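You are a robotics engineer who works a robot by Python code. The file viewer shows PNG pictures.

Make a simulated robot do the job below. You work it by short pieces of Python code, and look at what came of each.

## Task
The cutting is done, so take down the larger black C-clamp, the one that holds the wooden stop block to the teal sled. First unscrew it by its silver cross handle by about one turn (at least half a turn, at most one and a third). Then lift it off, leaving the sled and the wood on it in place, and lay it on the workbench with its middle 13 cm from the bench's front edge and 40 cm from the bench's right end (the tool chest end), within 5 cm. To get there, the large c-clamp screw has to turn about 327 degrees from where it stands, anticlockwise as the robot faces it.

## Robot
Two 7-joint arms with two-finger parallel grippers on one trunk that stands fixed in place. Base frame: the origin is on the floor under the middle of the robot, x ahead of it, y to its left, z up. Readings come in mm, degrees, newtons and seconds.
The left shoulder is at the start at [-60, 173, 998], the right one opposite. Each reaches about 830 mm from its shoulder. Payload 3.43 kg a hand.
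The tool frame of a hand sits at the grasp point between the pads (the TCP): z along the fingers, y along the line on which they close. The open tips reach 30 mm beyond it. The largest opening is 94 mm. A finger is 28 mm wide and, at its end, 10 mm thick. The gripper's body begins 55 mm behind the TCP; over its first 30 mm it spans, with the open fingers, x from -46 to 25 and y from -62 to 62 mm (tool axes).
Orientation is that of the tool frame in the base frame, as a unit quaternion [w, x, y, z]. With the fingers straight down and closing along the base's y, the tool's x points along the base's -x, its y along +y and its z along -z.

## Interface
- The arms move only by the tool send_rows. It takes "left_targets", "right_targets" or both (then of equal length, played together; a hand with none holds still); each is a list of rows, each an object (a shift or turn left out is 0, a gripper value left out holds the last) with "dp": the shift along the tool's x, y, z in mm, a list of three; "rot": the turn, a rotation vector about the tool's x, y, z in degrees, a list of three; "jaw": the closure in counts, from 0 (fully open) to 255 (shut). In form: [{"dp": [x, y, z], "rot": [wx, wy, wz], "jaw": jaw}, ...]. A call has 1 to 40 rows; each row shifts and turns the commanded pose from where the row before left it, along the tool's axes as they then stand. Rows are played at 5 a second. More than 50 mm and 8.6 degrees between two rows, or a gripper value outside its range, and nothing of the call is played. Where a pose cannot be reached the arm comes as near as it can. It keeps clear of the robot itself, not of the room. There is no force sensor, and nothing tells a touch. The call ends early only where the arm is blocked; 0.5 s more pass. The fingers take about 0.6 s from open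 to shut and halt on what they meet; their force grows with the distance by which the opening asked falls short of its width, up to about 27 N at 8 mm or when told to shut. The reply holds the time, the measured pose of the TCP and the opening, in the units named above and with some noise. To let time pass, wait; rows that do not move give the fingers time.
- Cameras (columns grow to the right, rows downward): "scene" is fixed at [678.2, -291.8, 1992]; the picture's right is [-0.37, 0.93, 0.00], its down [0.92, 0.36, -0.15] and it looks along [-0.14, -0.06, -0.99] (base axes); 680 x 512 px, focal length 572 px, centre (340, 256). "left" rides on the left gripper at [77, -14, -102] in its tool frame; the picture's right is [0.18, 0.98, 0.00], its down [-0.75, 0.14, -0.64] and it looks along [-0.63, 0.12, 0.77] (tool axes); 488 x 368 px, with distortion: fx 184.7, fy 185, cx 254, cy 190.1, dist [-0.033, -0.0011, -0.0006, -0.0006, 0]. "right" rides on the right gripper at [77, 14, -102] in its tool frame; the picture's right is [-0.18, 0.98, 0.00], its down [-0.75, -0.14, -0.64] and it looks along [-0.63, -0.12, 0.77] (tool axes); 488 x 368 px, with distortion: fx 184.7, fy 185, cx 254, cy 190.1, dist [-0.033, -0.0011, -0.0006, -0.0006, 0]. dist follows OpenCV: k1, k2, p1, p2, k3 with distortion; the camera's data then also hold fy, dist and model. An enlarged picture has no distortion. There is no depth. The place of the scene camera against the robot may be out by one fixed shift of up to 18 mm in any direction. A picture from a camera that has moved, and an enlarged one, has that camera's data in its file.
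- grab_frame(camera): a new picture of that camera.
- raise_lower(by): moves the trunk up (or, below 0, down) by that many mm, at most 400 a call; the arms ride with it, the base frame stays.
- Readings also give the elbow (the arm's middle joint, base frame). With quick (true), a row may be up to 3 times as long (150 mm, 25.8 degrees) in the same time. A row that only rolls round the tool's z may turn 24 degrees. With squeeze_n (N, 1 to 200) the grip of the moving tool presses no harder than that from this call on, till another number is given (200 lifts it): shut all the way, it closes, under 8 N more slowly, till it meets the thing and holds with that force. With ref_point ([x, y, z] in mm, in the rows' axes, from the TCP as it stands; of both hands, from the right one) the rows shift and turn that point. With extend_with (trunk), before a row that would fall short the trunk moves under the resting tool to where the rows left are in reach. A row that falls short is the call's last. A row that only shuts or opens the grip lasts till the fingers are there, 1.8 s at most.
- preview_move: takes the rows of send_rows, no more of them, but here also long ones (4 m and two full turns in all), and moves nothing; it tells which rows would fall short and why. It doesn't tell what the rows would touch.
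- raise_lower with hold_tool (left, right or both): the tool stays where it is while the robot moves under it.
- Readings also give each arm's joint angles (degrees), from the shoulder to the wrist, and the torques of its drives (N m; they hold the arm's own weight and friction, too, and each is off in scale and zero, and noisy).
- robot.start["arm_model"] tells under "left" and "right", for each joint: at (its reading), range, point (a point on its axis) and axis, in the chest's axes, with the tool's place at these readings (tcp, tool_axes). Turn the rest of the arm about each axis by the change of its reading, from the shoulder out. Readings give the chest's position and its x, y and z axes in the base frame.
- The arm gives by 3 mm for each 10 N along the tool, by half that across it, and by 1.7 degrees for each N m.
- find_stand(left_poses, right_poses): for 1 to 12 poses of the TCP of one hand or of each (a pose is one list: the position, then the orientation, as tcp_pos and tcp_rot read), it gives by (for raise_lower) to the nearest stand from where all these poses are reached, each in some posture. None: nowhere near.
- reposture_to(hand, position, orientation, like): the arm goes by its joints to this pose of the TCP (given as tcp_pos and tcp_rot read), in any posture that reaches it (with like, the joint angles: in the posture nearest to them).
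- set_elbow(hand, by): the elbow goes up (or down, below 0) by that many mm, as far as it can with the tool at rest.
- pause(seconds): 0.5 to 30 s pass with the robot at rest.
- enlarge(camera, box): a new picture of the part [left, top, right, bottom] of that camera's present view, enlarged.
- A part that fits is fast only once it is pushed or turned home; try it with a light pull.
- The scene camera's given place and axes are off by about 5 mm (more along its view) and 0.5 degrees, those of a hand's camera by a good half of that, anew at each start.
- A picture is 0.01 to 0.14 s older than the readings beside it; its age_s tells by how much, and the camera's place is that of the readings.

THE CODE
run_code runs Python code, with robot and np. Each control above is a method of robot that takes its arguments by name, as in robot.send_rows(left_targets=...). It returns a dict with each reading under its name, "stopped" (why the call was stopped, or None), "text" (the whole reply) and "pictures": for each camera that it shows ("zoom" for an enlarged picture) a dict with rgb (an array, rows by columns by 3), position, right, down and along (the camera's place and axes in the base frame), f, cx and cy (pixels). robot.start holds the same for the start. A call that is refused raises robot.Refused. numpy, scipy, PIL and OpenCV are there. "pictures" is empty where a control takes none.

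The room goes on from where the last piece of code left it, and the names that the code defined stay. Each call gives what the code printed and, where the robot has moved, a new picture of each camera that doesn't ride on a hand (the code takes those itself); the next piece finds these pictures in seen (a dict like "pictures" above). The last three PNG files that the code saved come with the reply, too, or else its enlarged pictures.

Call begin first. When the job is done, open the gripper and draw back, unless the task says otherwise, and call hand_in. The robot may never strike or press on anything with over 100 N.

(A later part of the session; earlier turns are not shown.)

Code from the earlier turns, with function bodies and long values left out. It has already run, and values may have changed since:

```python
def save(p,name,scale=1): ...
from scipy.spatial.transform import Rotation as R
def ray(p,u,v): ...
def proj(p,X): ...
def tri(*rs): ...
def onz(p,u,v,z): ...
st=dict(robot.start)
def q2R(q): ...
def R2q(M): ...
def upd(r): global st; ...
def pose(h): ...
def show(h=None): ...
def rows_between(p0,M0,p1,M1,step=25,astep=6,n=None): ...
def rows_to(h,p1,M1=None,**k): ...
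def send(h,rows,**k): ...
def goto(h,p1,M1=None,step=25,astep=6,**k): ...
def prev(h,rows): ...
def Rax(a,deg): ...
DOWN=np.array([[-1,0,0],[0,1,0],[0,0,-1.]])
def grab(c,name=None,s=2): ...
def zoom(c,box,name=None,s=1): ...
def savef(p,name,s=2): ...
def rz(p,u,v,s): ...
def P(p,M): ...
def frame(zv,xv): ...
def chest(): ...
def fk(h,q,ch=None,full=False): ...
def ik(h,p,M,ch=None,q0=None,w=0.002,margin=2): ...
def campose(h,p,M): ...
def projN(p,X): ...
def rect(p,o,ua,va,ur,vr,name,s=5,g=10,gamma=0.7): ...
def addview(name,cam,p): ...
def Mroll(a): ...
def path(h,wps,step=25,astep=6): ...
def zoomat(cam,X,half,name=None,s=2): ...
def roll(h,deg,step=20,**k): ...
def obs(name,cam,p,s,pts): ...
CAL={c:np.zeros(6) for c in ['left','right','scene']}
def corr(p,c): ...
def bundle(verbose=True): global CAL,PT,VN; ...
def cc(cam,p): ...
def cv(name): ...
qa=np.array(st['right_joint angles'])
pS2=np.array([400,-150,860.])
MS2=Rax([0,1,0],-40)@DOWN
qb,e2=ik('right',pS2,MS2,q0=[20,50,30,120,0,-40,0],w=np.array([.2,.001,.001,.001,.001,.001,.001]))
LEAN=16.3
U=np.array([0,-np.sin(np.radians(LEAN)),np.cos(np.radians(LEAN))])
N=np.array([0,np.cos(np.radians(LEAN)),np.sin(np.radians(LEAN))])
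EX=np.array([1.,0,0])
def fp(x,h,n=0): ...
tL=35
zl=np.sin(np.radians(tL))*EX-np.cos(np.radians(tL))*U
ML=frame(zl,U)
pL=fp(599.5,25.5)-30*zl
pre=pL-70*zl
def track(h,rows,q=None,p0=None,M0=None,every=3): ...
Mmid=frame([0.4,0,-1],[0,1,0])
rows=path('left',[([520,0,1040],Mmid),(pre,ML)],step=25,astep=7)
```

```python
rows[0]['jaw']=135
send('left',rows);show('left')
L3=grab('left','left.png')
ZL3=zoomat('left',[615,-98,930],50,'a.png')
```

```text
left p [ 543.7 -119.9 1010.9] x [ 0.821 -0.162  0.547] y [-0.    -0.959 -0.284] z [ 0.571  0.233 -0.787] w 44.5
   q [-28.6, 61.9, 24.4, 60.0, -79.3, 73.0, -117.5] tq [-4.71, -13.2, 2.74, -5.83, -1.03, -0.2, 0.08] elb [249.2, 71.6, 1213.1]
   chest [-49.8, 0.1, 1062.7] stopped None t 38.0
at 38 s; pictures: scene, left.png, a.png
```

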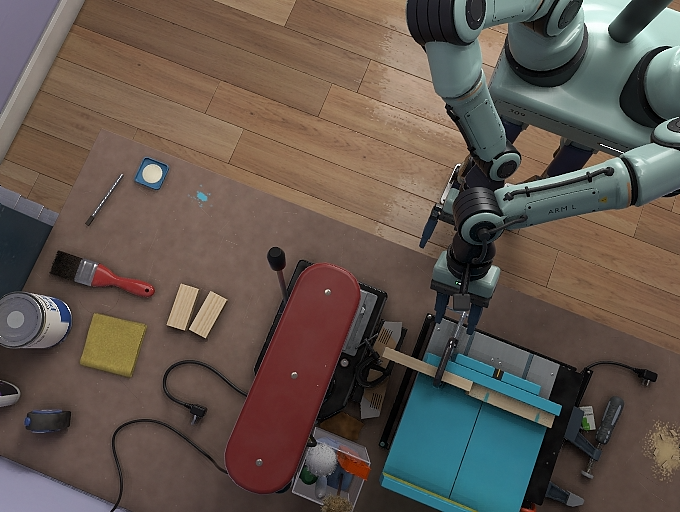

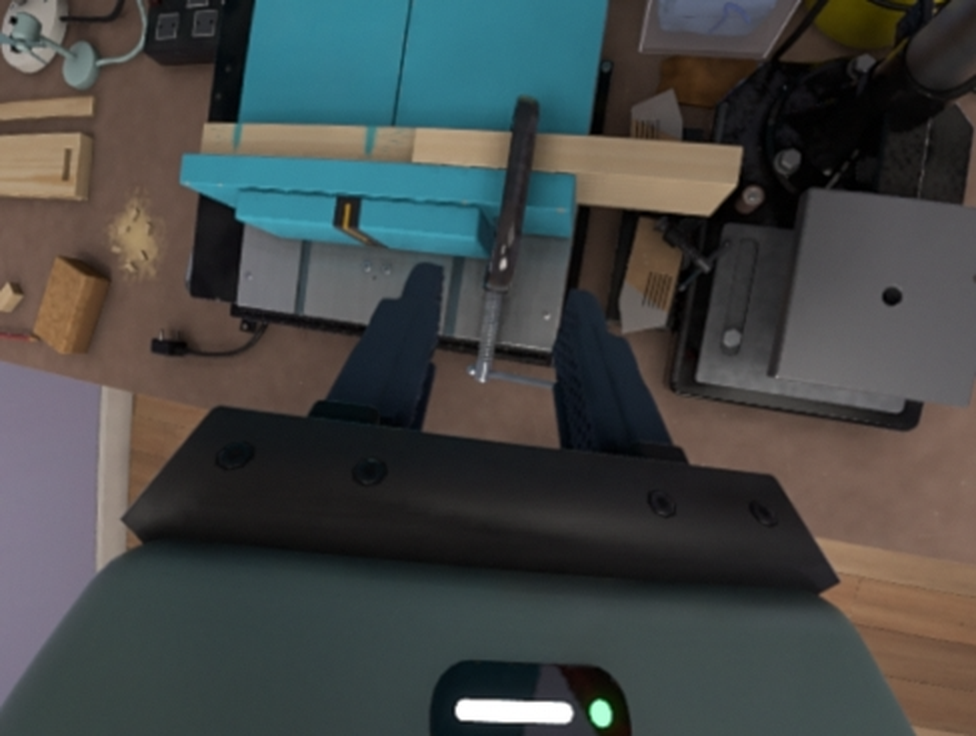

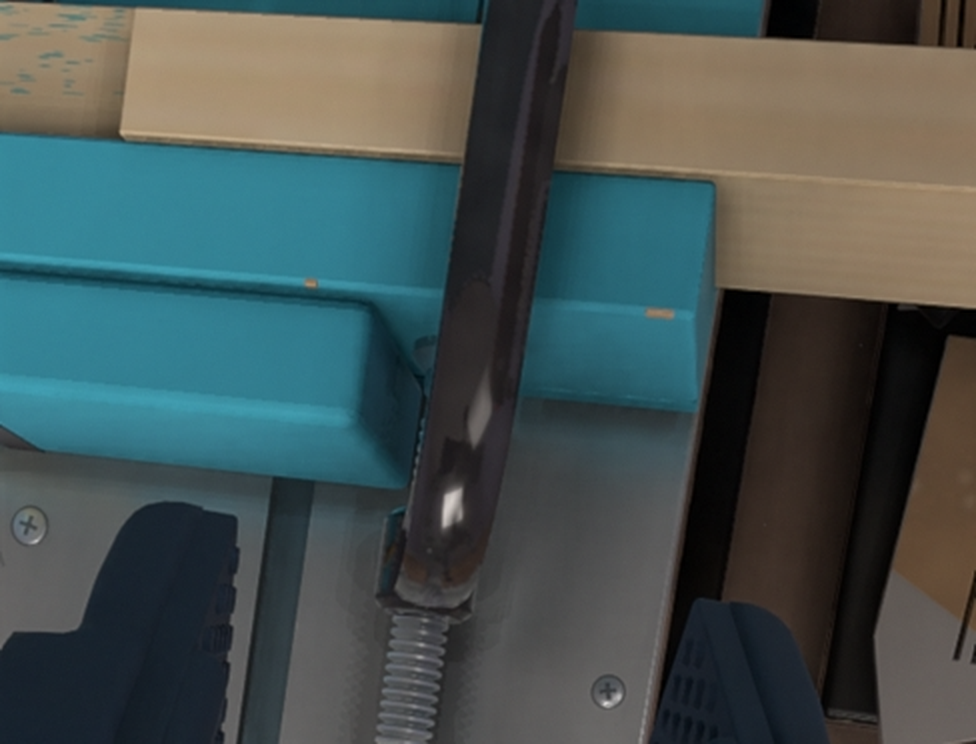

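```python
obs('ZL3','left',ZL3,2,dict(chip1=(659,314),chip2=(311,283),tablescrew=(608,691),screw2=(29,525)))
ZL3b=zoomat('left',[550,-105,900],35,'a.png')
ZL3c=zoomat('left',[660,-105,930],45,'b.png')
```

```text
at 38 s; pictures: a.png, b.png
```

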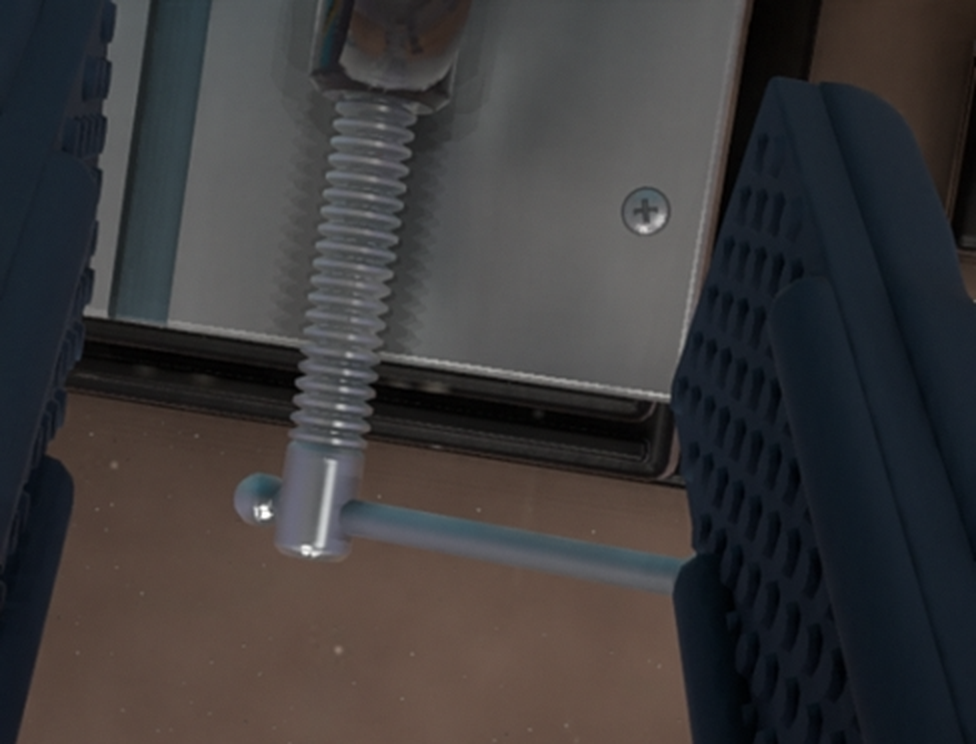

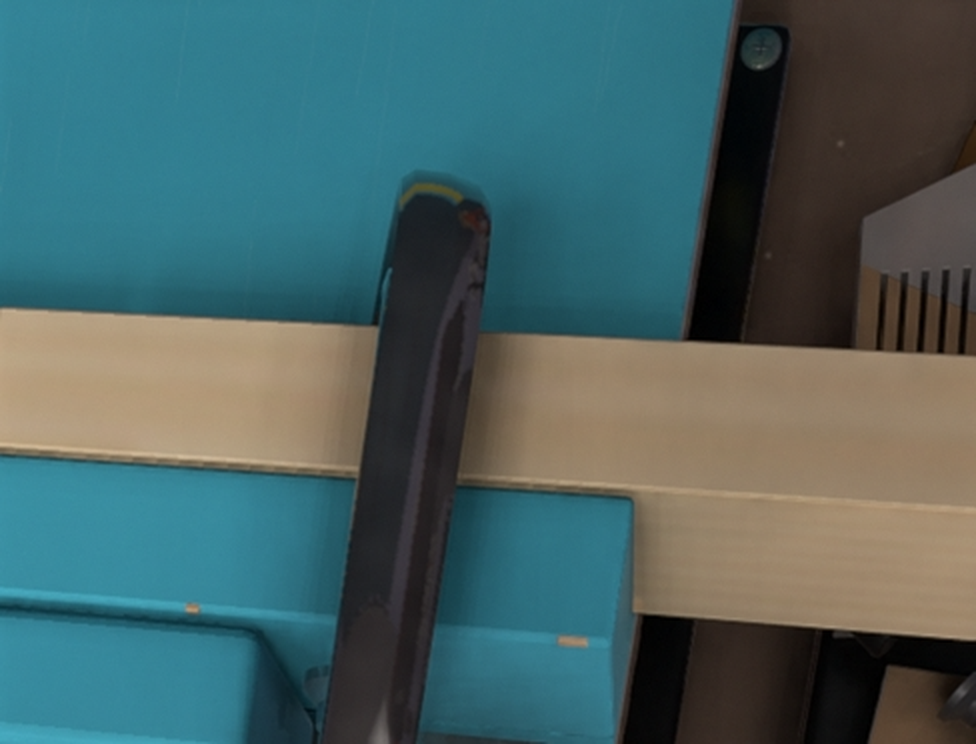

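```python
obs('ZL3b','left',ZL3b,2,dict(tablescrew=(645,211),shortball=(260,499),bossend=(312,550)))
bundle()
rect(cv('ZL3'),fp(0,40,0),[1,0,0],N,[560,660],[-35,35],'a.png',s=8,g=5)
rect(cv('ZL3b'),fp(0,0,0),[1,0,0],N,[510,610],[-35,35],'b.png',s=8,g=5)
```

```text
left [ 2.33  1.52 10.2  -0.05  0.1  -0.  ]
right [ 0.29  2.38 -2.08  0.09  0.26  0.19]
scene [ 3.79 -3.29 21.13  0.07  0.44 -0.02]
blockbot_near_end [ 640.4 -205.6  895.1]
blockcorner_far [658.6 -39.4 932.4]
blocktop_near_end [ 640.8 -206.1  932.6]
bossend [525.4 -90.9 908.3]
chip1 [ 620.8 -124.3  930.9]
chip2 [621.  -72.2 930.8]
corner [ 420.2 -946.2  759. ]
d1 [538.3 -89.6 847.2]
d2 [538.1 -93.3 850.9]
longball [ 530.3 -136.9  921.7]
nutfront [580.9 -90.8 908. ]
paint [ 479.9 -679.8  759.7]
screw2 [588.2  -8.7 890.1]
shortball [530.  -83.2 906.1]
tablecorner [ 549.7 -129.   889.6]
tablescrew [ 571.6 -121.7  890.1]
tape [ 473.6 -800.4  763.6]
tcb [ 549.2 -128.8  883.2]
ZL1 [ 0.13 -0.06 -0.23  0.02  0.    0.04]
ZR1 [ 0.04  0.11  0.3  -0.06  0.04 -0.  ]
ZS1 [ 0. -0.  0.  0.  0.  0.]
ZL2 [-0.22  0.78  0.2  -0.09 -0.04 -0.02]
ZR3 [ 0.12 -0.12 -0.28  0.02  0.01 -0.01]
ZR4 [-0.14 -0.24  0.29  0.05 -0.07  0.01]
ZR5 [-0.    0.06  0.02  0.    0.01 -0.02]
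ZR6 [-0.02  0.34 -0.47  0.    0.04  0.03]
S0 [-0.  0.  0. -0. -0. -0.]
R0 [-0.02  0.01 -0.03 -0.   -0.03 -0.  ]
R1 [ 0.03 -0.03  0.    0.01  0.01  0.01]
ZL3 [ 0.04 -0.11  0.12  0.01  0.02 -0.  ]
ZL3b [ 0.13 -0.19  0.03  0.03  0.02 -0.02]
{}
at 38 s; pictures: a.png, b.png
```

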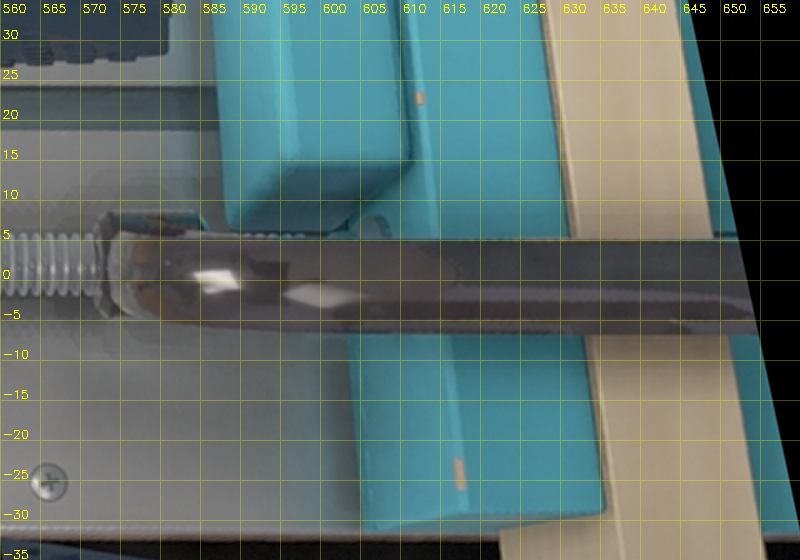

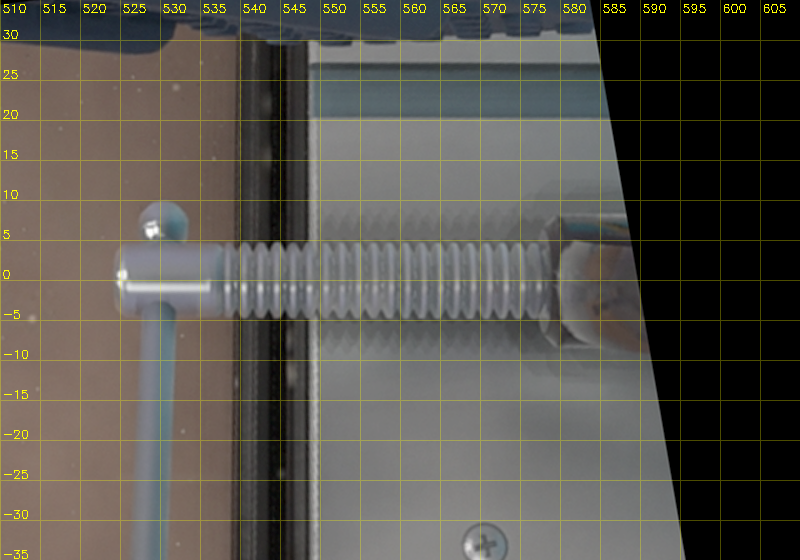

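```python
def ontool(h,p,u,v,axis,val,s=2):
    o,d=rz(p,u,v,s);tp,tM=pose(h);o=tM.T@(o-tp);d=tM.T@d
    return (o+d*(val-o[axis])/d[axis]).round(1)
for uv in [(238,516),(693,600)]: print(ontool('left',cv('ZL3'),*uv,2,30))
LEAN=17.0
U=np.array([0,-np.sin(np.radians(LEAN)),np.cos(np.radians(LEAN))]);N=np.array([0,np.cos(np.radians(LEAN)),np.sin(np.radians(LEAN))])
zl=np.sin(np.radians(tL))*EX-np.cos(np.radians(tL))*U
ML=frame(zl,U);pL=fp(599,25.5)-30*zl
goto('left',pL-25*zl,ML,step=12);show('left');print(pL-25*zl)
ZL4=zoomat('left',[600,-98,940],50,'a.png')
```

```text
[ 12.9 -22.5  30. ]
[12.5 23.8 30. ]
left p [ 567.3 -112.7  975. ] x [ 0.816 -0.166  0.554] y [-0.    -0.958 -0.287] z [ 0.578  0.234 -0.782] w 44.5
   q [-27.2, 66.4, 22.6, 56.0, -80.6, 69.5, -118.3] tq [-4.94, -13.58, 2.43, -5.73, -0.98, -0.18, 0.03] elb [257.2, 64.7, 1187.8]
   chest [-49.7, 0.0, 1062.7] stopped None t 39.2
[ 567.453296   -111.42780685  975.67051605]
at 39 s; pictures: scene, a.png
```

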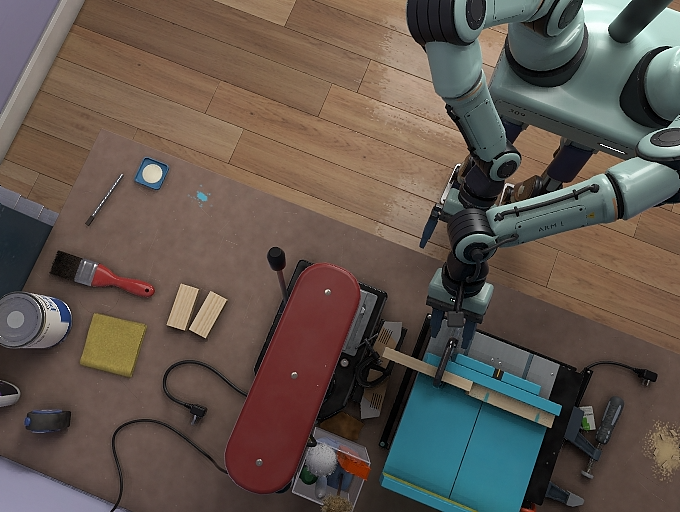

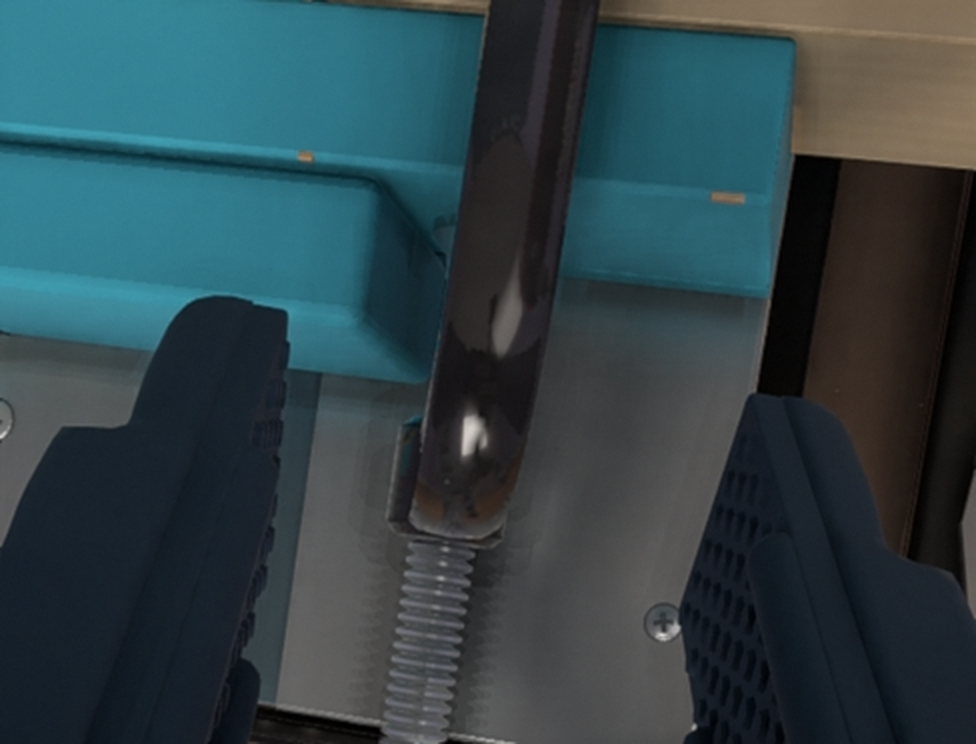

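```python
rows=[{'jaw':178},{'jaw':178}]+rows_to('left',pL,ML,step=7)
send('left',rows);show('left');print(pL)
ZL5=zoomat('left',[605,-102,945],45,'a.png')
tp,tM=pose('left')
rect(cc('left',ZL5),fp(0,41,0),[1,0,0],N,[570,650],[-25,25],'b.png',s=12,g=5,gamma=.6)
print('tcp n',(tp-fp(0,0))@N,'tip n',(tp+22*tM[:,2]-fp(0,0))@N)
```

```text
left p [ 582.5 -105.2  956.8] x [ 0.817 -0.169  0.551] y [-0.001 -0.956 -0.293] z [ 0.576  0.239 -0.782] w 28.6
   q [-26.1, 69.3, 21.8, 52.5, -80.9, 67.9, -120.3] tq [-5.43, -13.21, 2.23, -6.07, -0.99, -0.21, 0.06] elb [265.3, 63.1, 1170.4]
   chest [-49.8, 0.0, 1062.7] stopped None t 41.1
[ 581.79270691 -105.44038486  956.08654115]
tcp n 0.438476363657265 tip n 0.4371527750703194
at 41 s; pictures: scene, a.png, b.png
```

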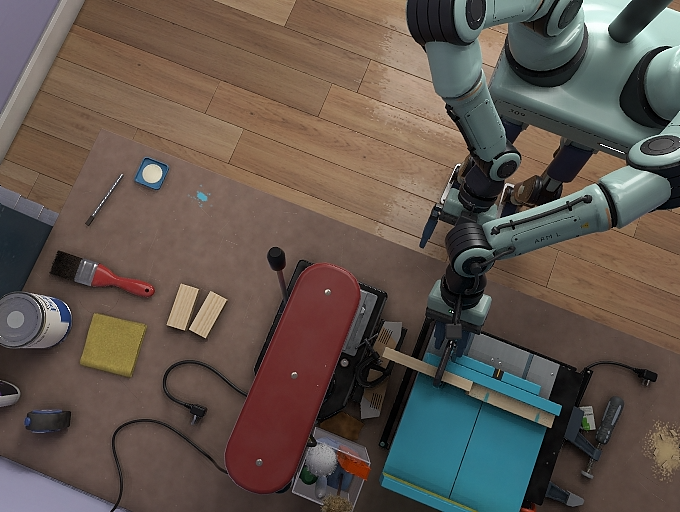

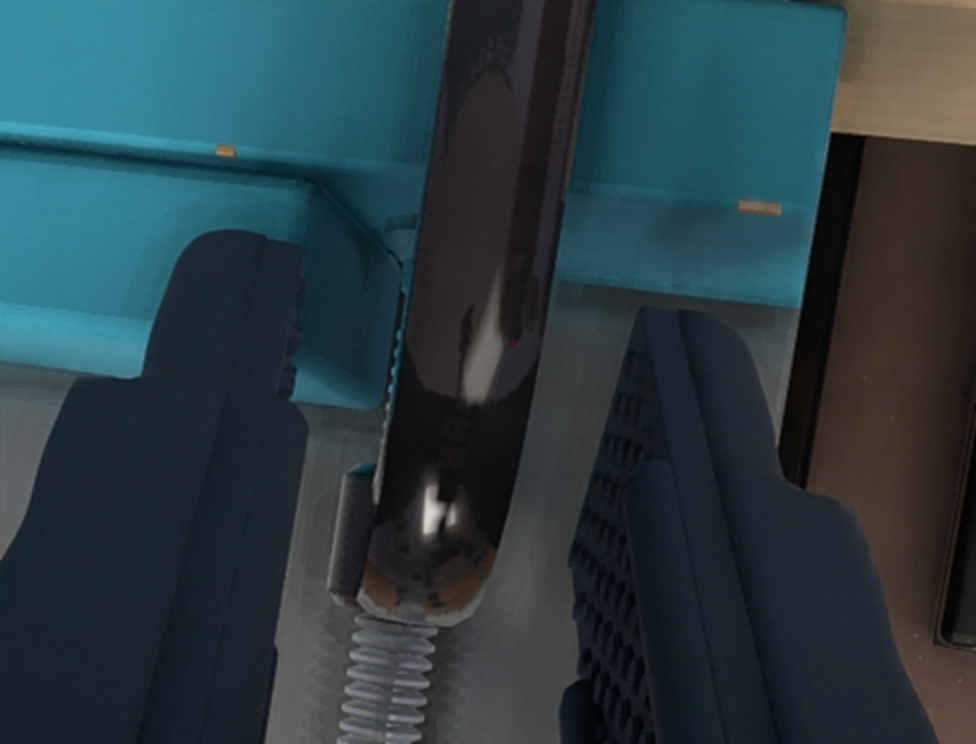

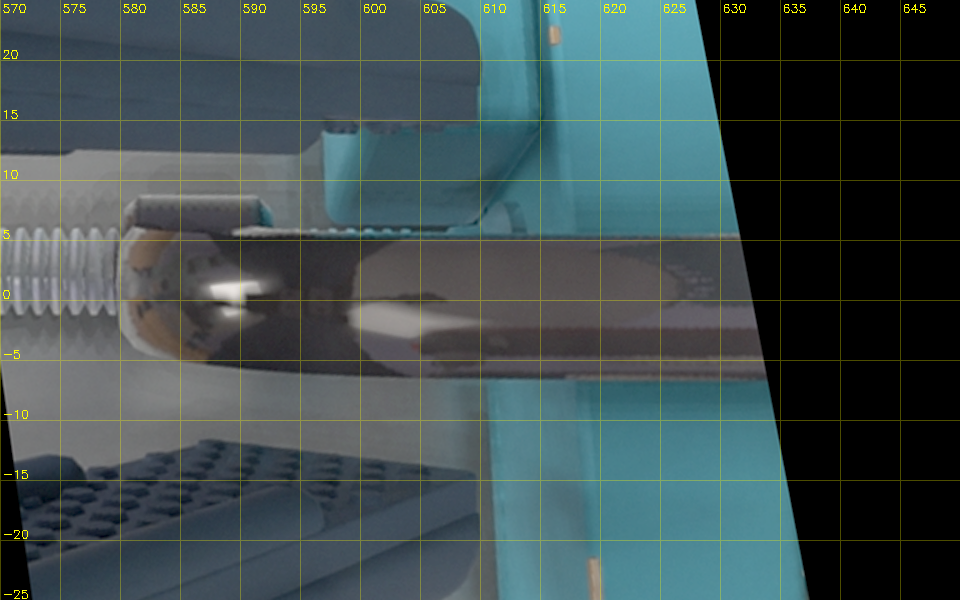

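```python
Sref=zoom('scene',[370,330,570,480])
Lref=grab('left')
send('left',[{'dp':[0,0.4,0],'jaw':205},{'jaw':205},{'jaw':205}]);show('left')
send('left',[{'jaw':255}]+[{}]*3);show('left')
ZL6=zoomat('left',[605,-102,945],45,'a.png')
```

```text
left p [ 582.4 -107.5  957. ] x [ 0.817 -0.169  0.551] y [-0.001 -0.956 -0.293] z [ 0.576  0.239 -0.782] w 18.5
   q [-26.2, 69.5, 21.8, 52.1, -80.9, 68.0, -120.5] tq [-5.4, -13.74, 2.29, -5.96, -0.94, -0.14, 0.12] elb [265.2, 59.8, 1170.1]
   chest [-49.8, 0.0, 1062.7] stopped None t 42.0
left p [ 582.5 -107.1  957.1] x [ 0.817 -0.167  0.551] y [ 0.001 -0.956 -0.292] z [ 0.576  0.24  -0.782] w 11.2
   q [-26.3, 69.6, 21.8, 52.0, -80.9, 68.1, -120.5] tq [-6.18, -13.18, 2.75, -5.13, -0.62, -0.71, 0.14] elb [265.2, 59.8, 1170.1]
   chest [-49.8, 0.1, 1062.7] stopped None t 43.2
at 43 s; pictures: scene, a.png
```

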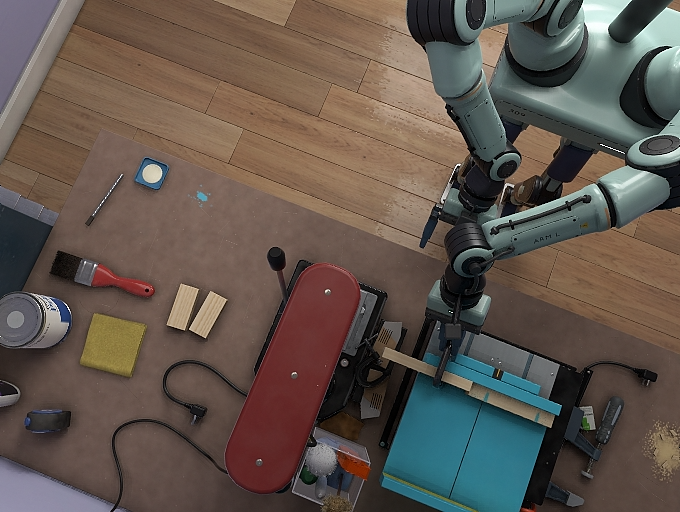

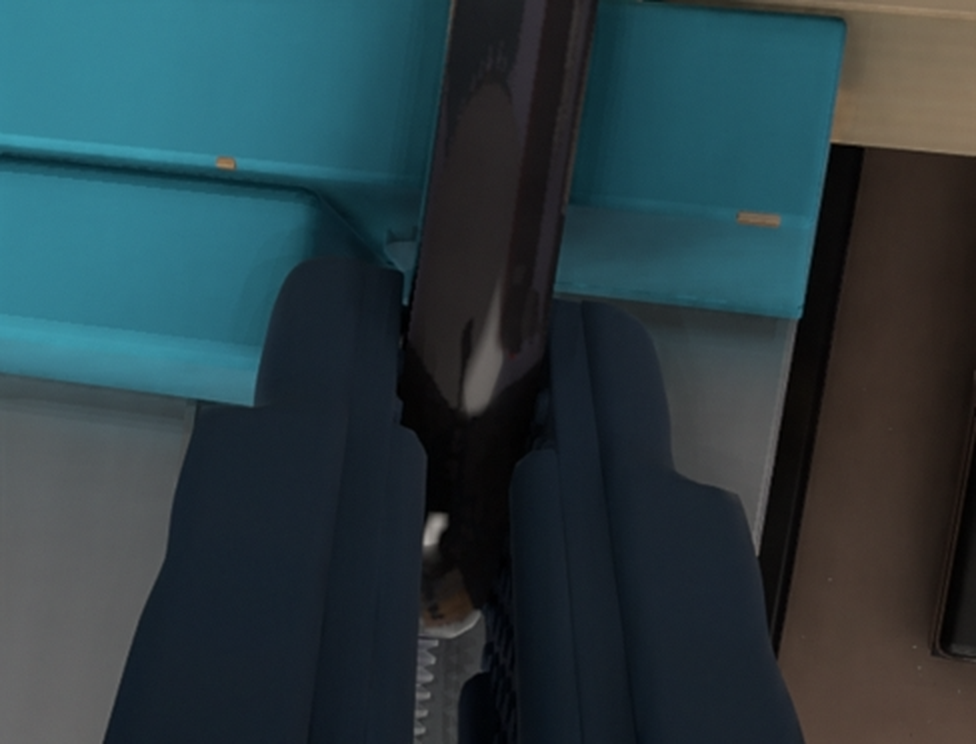

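```python
C0=np.array([0,-90.85,908.15])
def dvec(phi): return np.array([0,-np.cos(np.radians(phi)),np.sin(np.radians(phi))])
def rgrip(phi,x,sgn,r=24):
    return C0+np.array([x,0,0])+r*dvec(phi), frame([1,0,0],sgn*dvec(phi))
phi0=np.degrees(np.arctan2(PT['longball'][2]-PT['shortball'][2],PT['shortball'][1]-PT['longball'][1]));print(phi0)
p1,M1=rgrip(phi0,470,-1);p2,M2=rgrip(phi0,510,-1)
rows=path('right',[([450,-125,890],Rax([0,1,0],-70)@DOWN),(p1,M1)],step=25,astep=8)
track('right',rows)
def sweep(phi_a,phi_b,x,sgn,r=24,step=10,pitch=2.0):
    n=int(np.ceil(abs(phi_b-phi_a)/step));dphi=(phi_b-phi_a)/n;out=[]
    pa,Ma=rgrip(0,x,sgn,r);pb,Mb=rgrip(dphi,x-pitch*dphi/360,sgn,r)
    for i in range(n): out.append({'dp':[float(v) for v in Ma.T@(pb-pa)],'rot':[0,0,float(-dphi)]})
    return out
rr=rows+rows_between(p1,M1,p2,M2)+sweep(phi0,phi0+170,510,-1,step=8.5)
print(len(rr));prev('right',rr[:40])
```

```text
16.129329670502507
0 [ 413. -144.  868.] [ 0.74 -0.   -0.67] [ 22.8  38.2  28.7 138.2  28.3 -54.3 -47.8] 0.0 [ 206. -320. 1241.]
3 [ 450. -125.  890.] [ 0.94  0.   -0.34] [ 21.9  49.1  27.1 136.    7.4 -78.4 -41.3] 0.0 [ 241. -316. 1190.]
6 [ 456. -122.  897.] [ 0.97  0.05 -0.25] [ 29.4  53.6  32.6 135.3  -2.2 -81.1 -24.1] 0.0 [ 238. -343. 1159.]
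9 [ 462. -118.  905.] [ 0.99  0.06 -0.14] [ 35.4  60.   37.9 133.7 -10.7 -84.9  -8.6] 0.0 [ 236. -363. 1120.]
12 [ 468. -115.  912.] [ 1.    0.02 -0.03] [ 39.6  67.8  43.1 131.3 -17.9 -89.1   5.7] 0.0 [ 235. -374. 1074.]
13 [ 470. -114.  915.] [1. 0. 0.] [ 40.6  70.6  44.9 130.4 -20.  -90.4  10.3] 0.0 [ 234. -375. 1058.]
36
every row is in reach
at 43 s; pictures: scene
```

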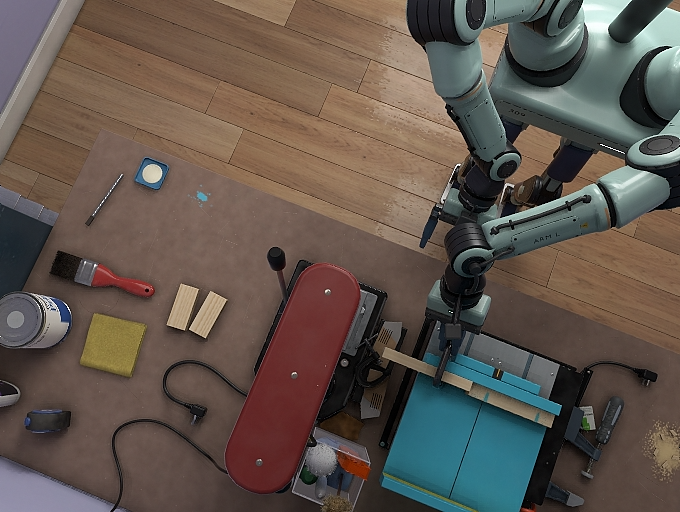

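```python
rows[0]['jaw']=178
send('right',rows);show()
R7=grab('right','right.png')
ZR7=zoomat('right',[535,-105,915],50,'a.png')
for k in ['longball','shortball','bossend']: print(k,(proj(cc('right',ZR7),PT[k])+.5)*2-.5)
```

```text
left p [ 582.5 -107.2  957.1] x [ 0.817 -0.169  0.551] y [-0.001 -0.956 -0.293] z [ 0.576  0.239 -0.782] w 11.2
   q [-26.2, 69.5, 21.7, 52.3, -80.9, 68.0, -120.2] tq [-6.42, -12.79, 2.63, -5.92, -0.63, -0.44, 0.05] elb [263.4, 60.6, 1169.2]
right p [ 468.9 -114.1  914. ] x [-0.007  0.96  -0.279] y [0.003 0.279 0.96 ] z [ 1.     0.005 -0.005] w 28.2
   q [40.0, 69.8, 43.6, 130.6, -19.8, -90.5, 11.6] tq [-5.52, -12.1, 6.2, 0.86, -1.06, -0.63, 0.0] elb [236.9, -372.8, 1063.1]
   chest [-49.1, 0.1, 1063.2] stopped None t 46.5
longball [505.58124461 600.51206162]
shortball [424.54787454 198.33385808]
bossend [436.68864393 279.01394592]
at 46 s; pictures: scene, right.png, a.png
```

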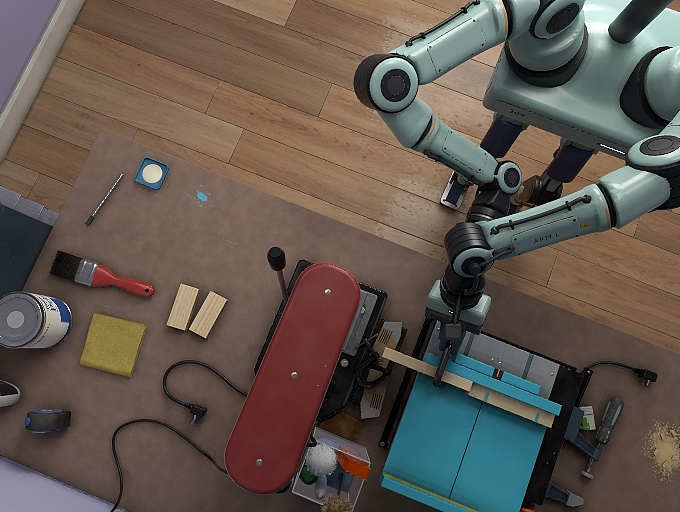

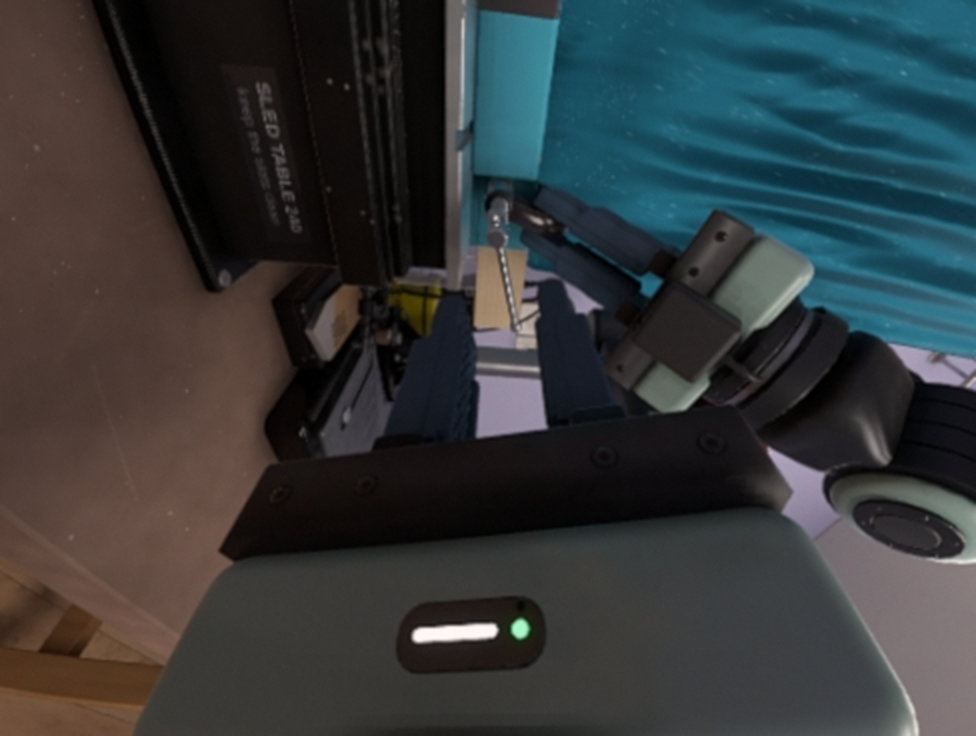

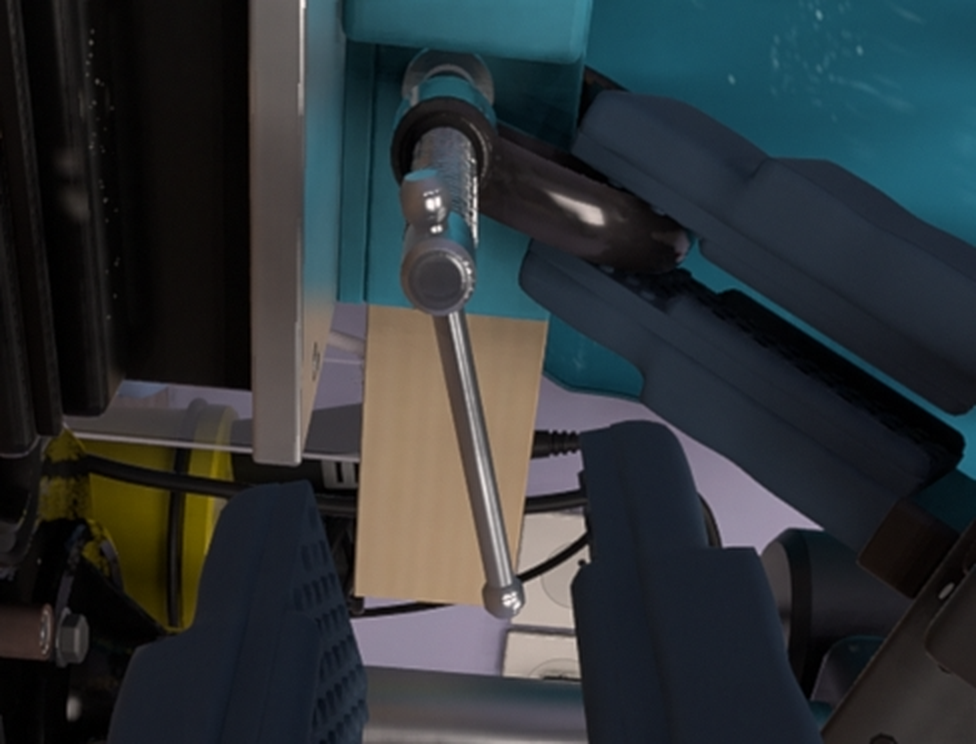

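```python
goto('right',p2,M2,step=8);show('right');print(p2)
ZR8=zoomat('right',[535,-105,915],50,'a.png')
for k in ['longball','shortball','bossend']: print(k,(proj(cc('right',ZR8),PT[k])+.5)*2-.5, (pose('right')[1].T@(PT[k]-pose('right')[0])).round(1))
```

```text
right p [ 509.9 -112.1  916.2] x [ 0.002  0.961 -0.277] y [0.002 0.277 0.961] z [ 1.    -0.002 -0.002] w 28.2
   q [37.7, 70.0, 44.9, 122.4, -17.3, -84.6, 12.8] tq [-5.24, -12.69, 6.73, 0.26, -1.12, -0.49, 0.03] elb [244.0, -365.1, 1067.3]
   chest [-49.0, 0.2, 1063.3] stopped None t 48.0
[ 510.         -113.90528971  914.81735454]
longball [510.7530974  619.60313673] [-25.3  -1.6  20.4]
shortball [409.54257052 175.95646446] [30.6 -1.6 20.1]
bossend [424.91787275 274.74705489] [22.6 -1.7 15.4]
at 48 s; pictures: scene, a.png
```

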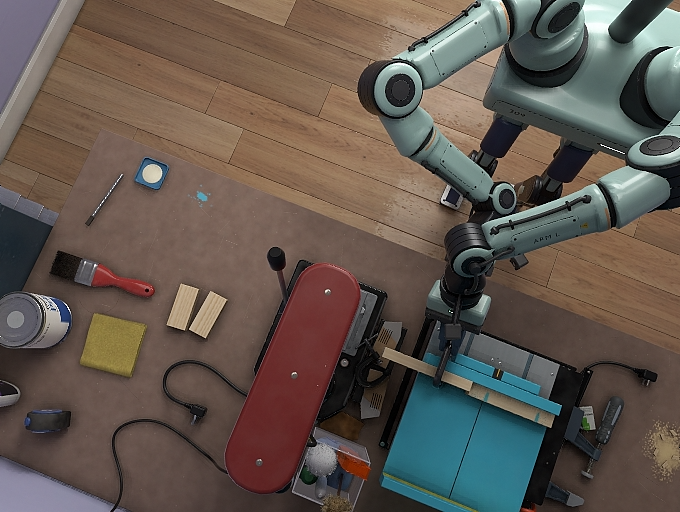

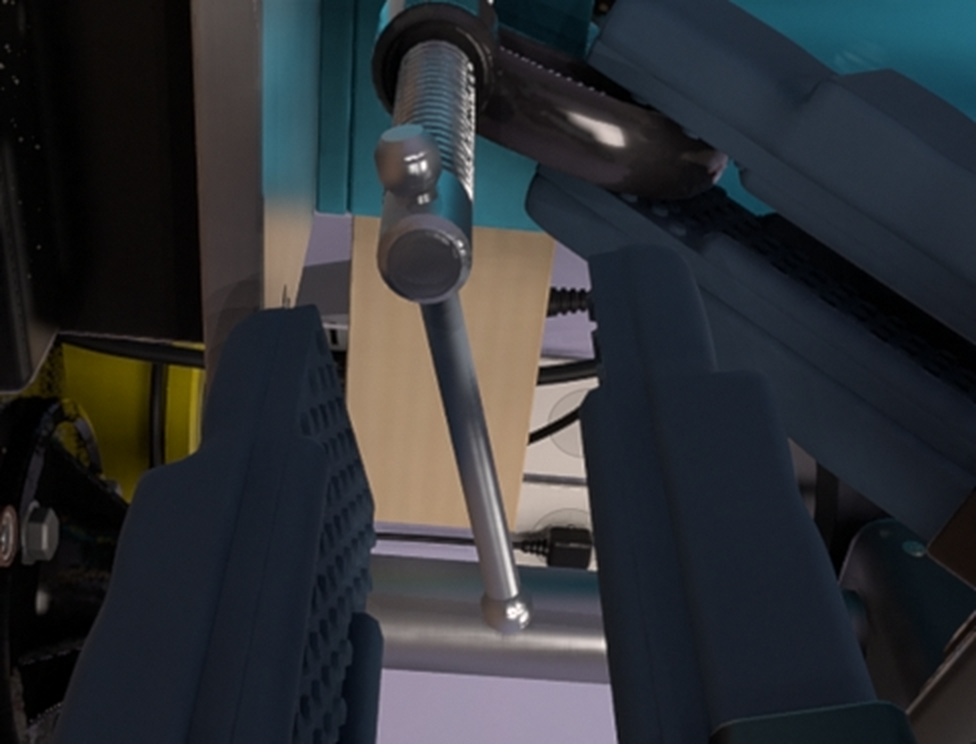

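```python
NOM={'left':(np.array([77,-14,-102.]),),'right':(np.array([77,14,-102.]),)}
# camera pose in the tool frame, averaged from readings
def camtool(h):
    o=[];B=[]
    for i in range(6):
        r=robot.grab_frame(camera=h);p=r['pictures'][h];upd(r)
        tp,tM=pose(h);o.append(tM.T@(p['position']-tp));B.append(tM.T@np.column_stack([p['right'],p['down'],p['along']]))
        print(tp,p['position'],[k for k in r if k not in('pictures','text')][:3])
    return np.mean(o,0),np.mean(B,0)
CT={'right':camtool('right'),'left':camtool('left')}
print(CT)
```

```text
[ 509.9 -112.1  916.2] [409.7 -33.  907.6] ['stopped', 'taken']
[ 509.9 -112.1  916.2] [409.7 -33.  907.6] ['stopped', 'taken']
[ 509.9 -112.1  916.2] [409.7 -33.  907.6] ['stopped', 'taken']
[ 509.9 -112.1  916.2] [409.7 -33.  907.6] ['stopped', 'taken']
[ 509.9 -112.1  916.2] [409.7 -33.  907.6] ['stopped', 'taken']
[ 509.9 -112.1  916.2] [409.7 -33.  907.6] ['stopped', 'taken']
[ 582.5 -107.2  957. ] [ 585.7 -129.6 1082.6] ['stopped', 'taken']
[ 582.5 -107.2  957. ] [ 585.7 -129.6 1082.6] ['stopped', 'taken']
[ 582.5 -107.2  957. ] [ 585.7 -129.6 1082.6] ['stopped', 'taken']
[ 582.5 -107.2  957. ] [ 585.7 -129.6 1082.6] ['stopped', 'taken']
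[ 582.5 -107.2  957. ] [ 585.7 -129.6 1082.6] ['stopped', 'taken']
[ 582.5 -107.2  957. ] [ 585.7 -129.6 1082.6] ['stopped', 'taken']
{'right': (array([  78.21245451,   13.443616  , -100.36379401]), array([[-0.18306962, -0.75392838, -0.63088517],
       [ 0.98308863, -0.14024361, -0.11764382],
       [ 0.00028887, -0.64180346,  0.76694185]])), 'left': (array([  75.59816582,  -15.34237204, -101.67049201]), array([[ 0.18382658, -0.75243987, -0.63244269],
       [ 0.98294883,  0.14291407,  0.11564678],
       [ 0.00331449, -0.64289523,  0.76581627]]))}
at 48 s; pictures: none, as the robot has not moved
```

```python
def toolcam(h,p):
    q=dict(p);q['position']=NOM[h][0].copy()
    sg=1 if h=='left' else -1
    a=np.array([-0.631,0.1169*sg,0.7669]);r_=np.array([0.1838*sg,0.983,0.0]);r_-=a*(a@r_);r_/=np.linalg.norm(r_);a/=np.linalg.norm(a)
    q['along']=a;q['right']=r_;q['down']=np.cross(a,r_)
    return corr(q,CAL[h])
def ont(h,p,u,v,axis,val,s=2):
    o,d=rz(toolcam(h,p),u,v,s);return (o+d*(val-o[axis])/d[axis]).round(1)
print('tips',ont('right',ZR8,318,306,2,30),ont('right',ZR8,586,258,2,30))
print('short',ont('right',ZR8,408,161,2,20.3),'long',ont('right',ZR8,508,612,2,20.5),'boss',ont('right',ZR8,425,258,2,15.6))
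```

```text
tips [ 12.5 -15.4  30. ] [12.6 14.3 30. ]
short [30.1 -1.  20.3] long [-26.7  -1.2  20.5] boss [22.3 -0.9 15.6]
at 48 s; pictures: none, as the robot has not moved
```

```python
send('right',[{'dp':[0,-0.5,0],'jaw':225},{},{}]);show('right')
send('right',[{'jaw':255},{},{}]);show()
ZR9=zoomat('right',[535,-105,915],50,'a.png')
def rollang(h='right'):
    M=pose(h)[1];return np.degrees(np.arctan2(M[1,0],-M[2,0]))
a_start=rollang();print('a',a_start)
send('right',sweep(0,20,510,-1,r=22.7,step=4));show();print('a',rollang())
ZR10=zoomat('right',[535,-105,915],50,'b.png')
```

```text
right p [ 510.7 -113.7  914.7] x [ 0.002  0.961 -0.277] y [0.002 0.277 0.961] z [ 1.    -0.002 -0.002] w 11.3
   q [37.8, 70.0, 44.9, 122.6, -17.4, -84.7, 12.8] tq [-5.36, -13.28, 7.23, 0.38, -1.0, -0.57, -0.04] elb [240.7, -365.3, 1066.6]
   chest [-49.0, 0.1, 1063.3] stopped None t 49.0
left p [ 582.5 -107.3  957. ] x [ 0.82  -0.17   0.547] y [ 0.    -0.955 -0.296] z [ 0.573  0.243 -0.783] w 11.2
   q [-26.3, 69.6, 21.7, 52.3, -80.9, 68.1, -120.3] tq [-5.96, -13.09, 2.74, -5.84, -0.6, -0.38, 0.11] elb [263.4, 60.6, 1169.2]
right p [ 510.7 -113.7  914.7] x [ 0.003  0.959 -0.282] y [0.003 0.282 0.959] z [ 1.    -0.003 -0.003] w 2.6
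   q [37.8, 70.0, 44.8, 122.6, -17.4, -84.7, 12.7] tq [-5.28, -13.25, 7.19, 0.38, -1.05, -0.59, 0.07] elb [240.7, -365.3, 1066.6]
   chest [-49.0, 0.1, 1063.3] stopped None t 50.0
a 73.60986437599634
left p [ 582.7 -107.1  957.1] x [ 0.817 -0.168  0.551] y [ 0.002 -0.956 -0.294] z [ 0.576  0.241 -0.781] w 11.2
   q [-26.2, 69.5, 21.8, 52.1, -80.9, 68.0, -120.4] tq [-6.26, -13.21, 2.92, -5.46, -0.53, -0.45, 0.11] elb [264.8, 58.7, 1172.0]
right p [ 509.3 -110.5  922.6] x [ 0.002  0.81  -0.586] y [0.007 0.586 0.81 ] z [ 1.    -0.006 -0.004] w 2.6
   q [32.9, 65.3, 40.5, 123.1, -13.7, -86.4, -1.5] tq [-6.03, -13.26, 6.19, -0.21, -0.96, -0.76, -0.15] elb [252.7, -347.3, 1096.8]
   chest [-49.5, 0.2, 1062.8] stopped None t 51.4
a 54.10848455829472
at 51 s; pictures: scene, a.png, b.png
```

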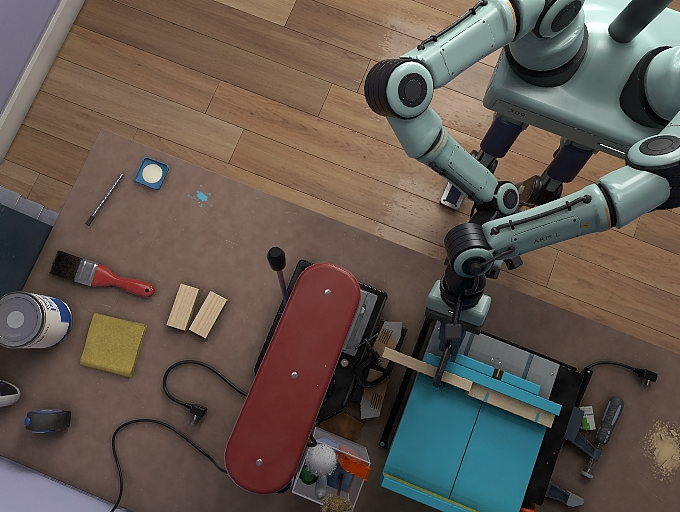

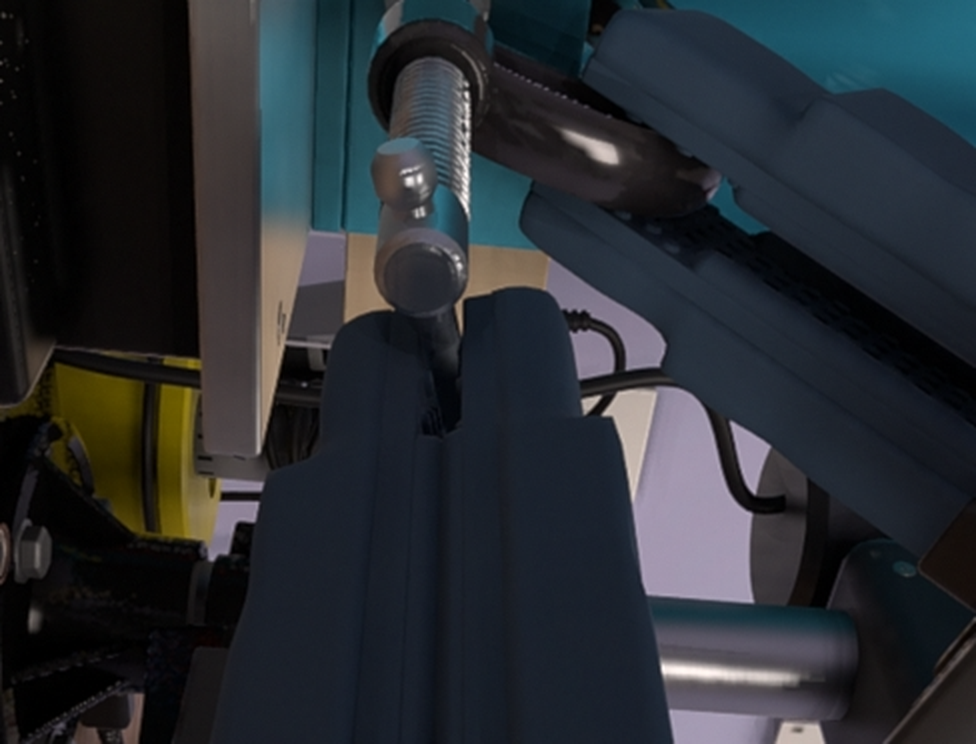

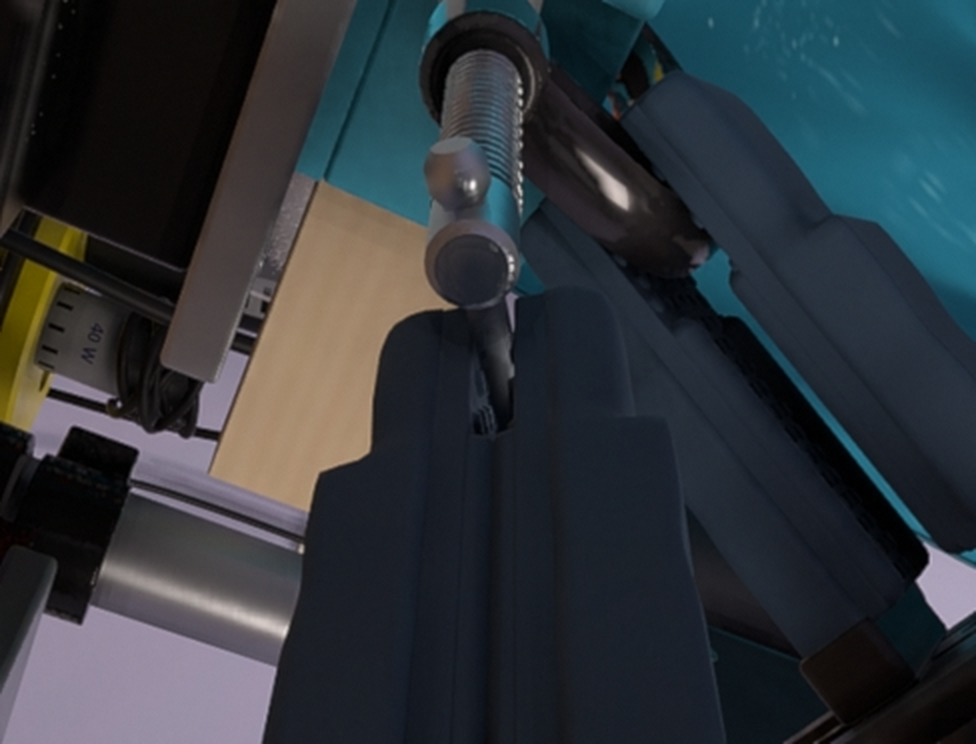

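```python
def axisoff(r,sgn):
    p,M=pose('right');return (p-sgn*r*M[:,0]).round(1)
rows=sweep(0,75,510,-1,r=22.5,step=5)
prev('right',rows)
send('right',rows);show();print('a',rollang(),axisoff(22.7,-1))
ZR11=zoomat('right',[535,-91,915],60,'b.png')
ZL7=zoomat('left',[625,-110,935],75,'a.png')
```

```text
every row is in reach
left p [ 582.8 -107.1  956.9] x [ 0.817 -0.17   0.551] y [-0.003 -0.957 -0.291] z [ 0.577  0.236 -0.782] w 11.2
   q [-26.2, 69.6, 21.8, 52.0, -80.9, 68.0, -120.6] tq [-6.71, -12.7, 2.82, -5.66, -0.31, -0.14, 0.11] elb [264.8, 58.7, 1172.0]
right p [509.1 -82.2 929. ] x [ 0.002 -0.361 -0.932] y [-0.003  0.932 -0.361] z [1.    0.003 0.001] w 2.6
   q [8.8, 56.3, 18.6, 122.3, -0.6, -90.9, -56.7] tq [-5.99, -14.01, 4.62, -2.38, -0.53, -0.95, -0.12] elb [273.5, -255.8, 1170.2]
   chest [-50.2, 1.0, 1063.8] stopped None t 55.0
a -21.174504908774004 [509.1 -90.4 907.8]
at 55 s; pictures: scene, b.png, a.png
```

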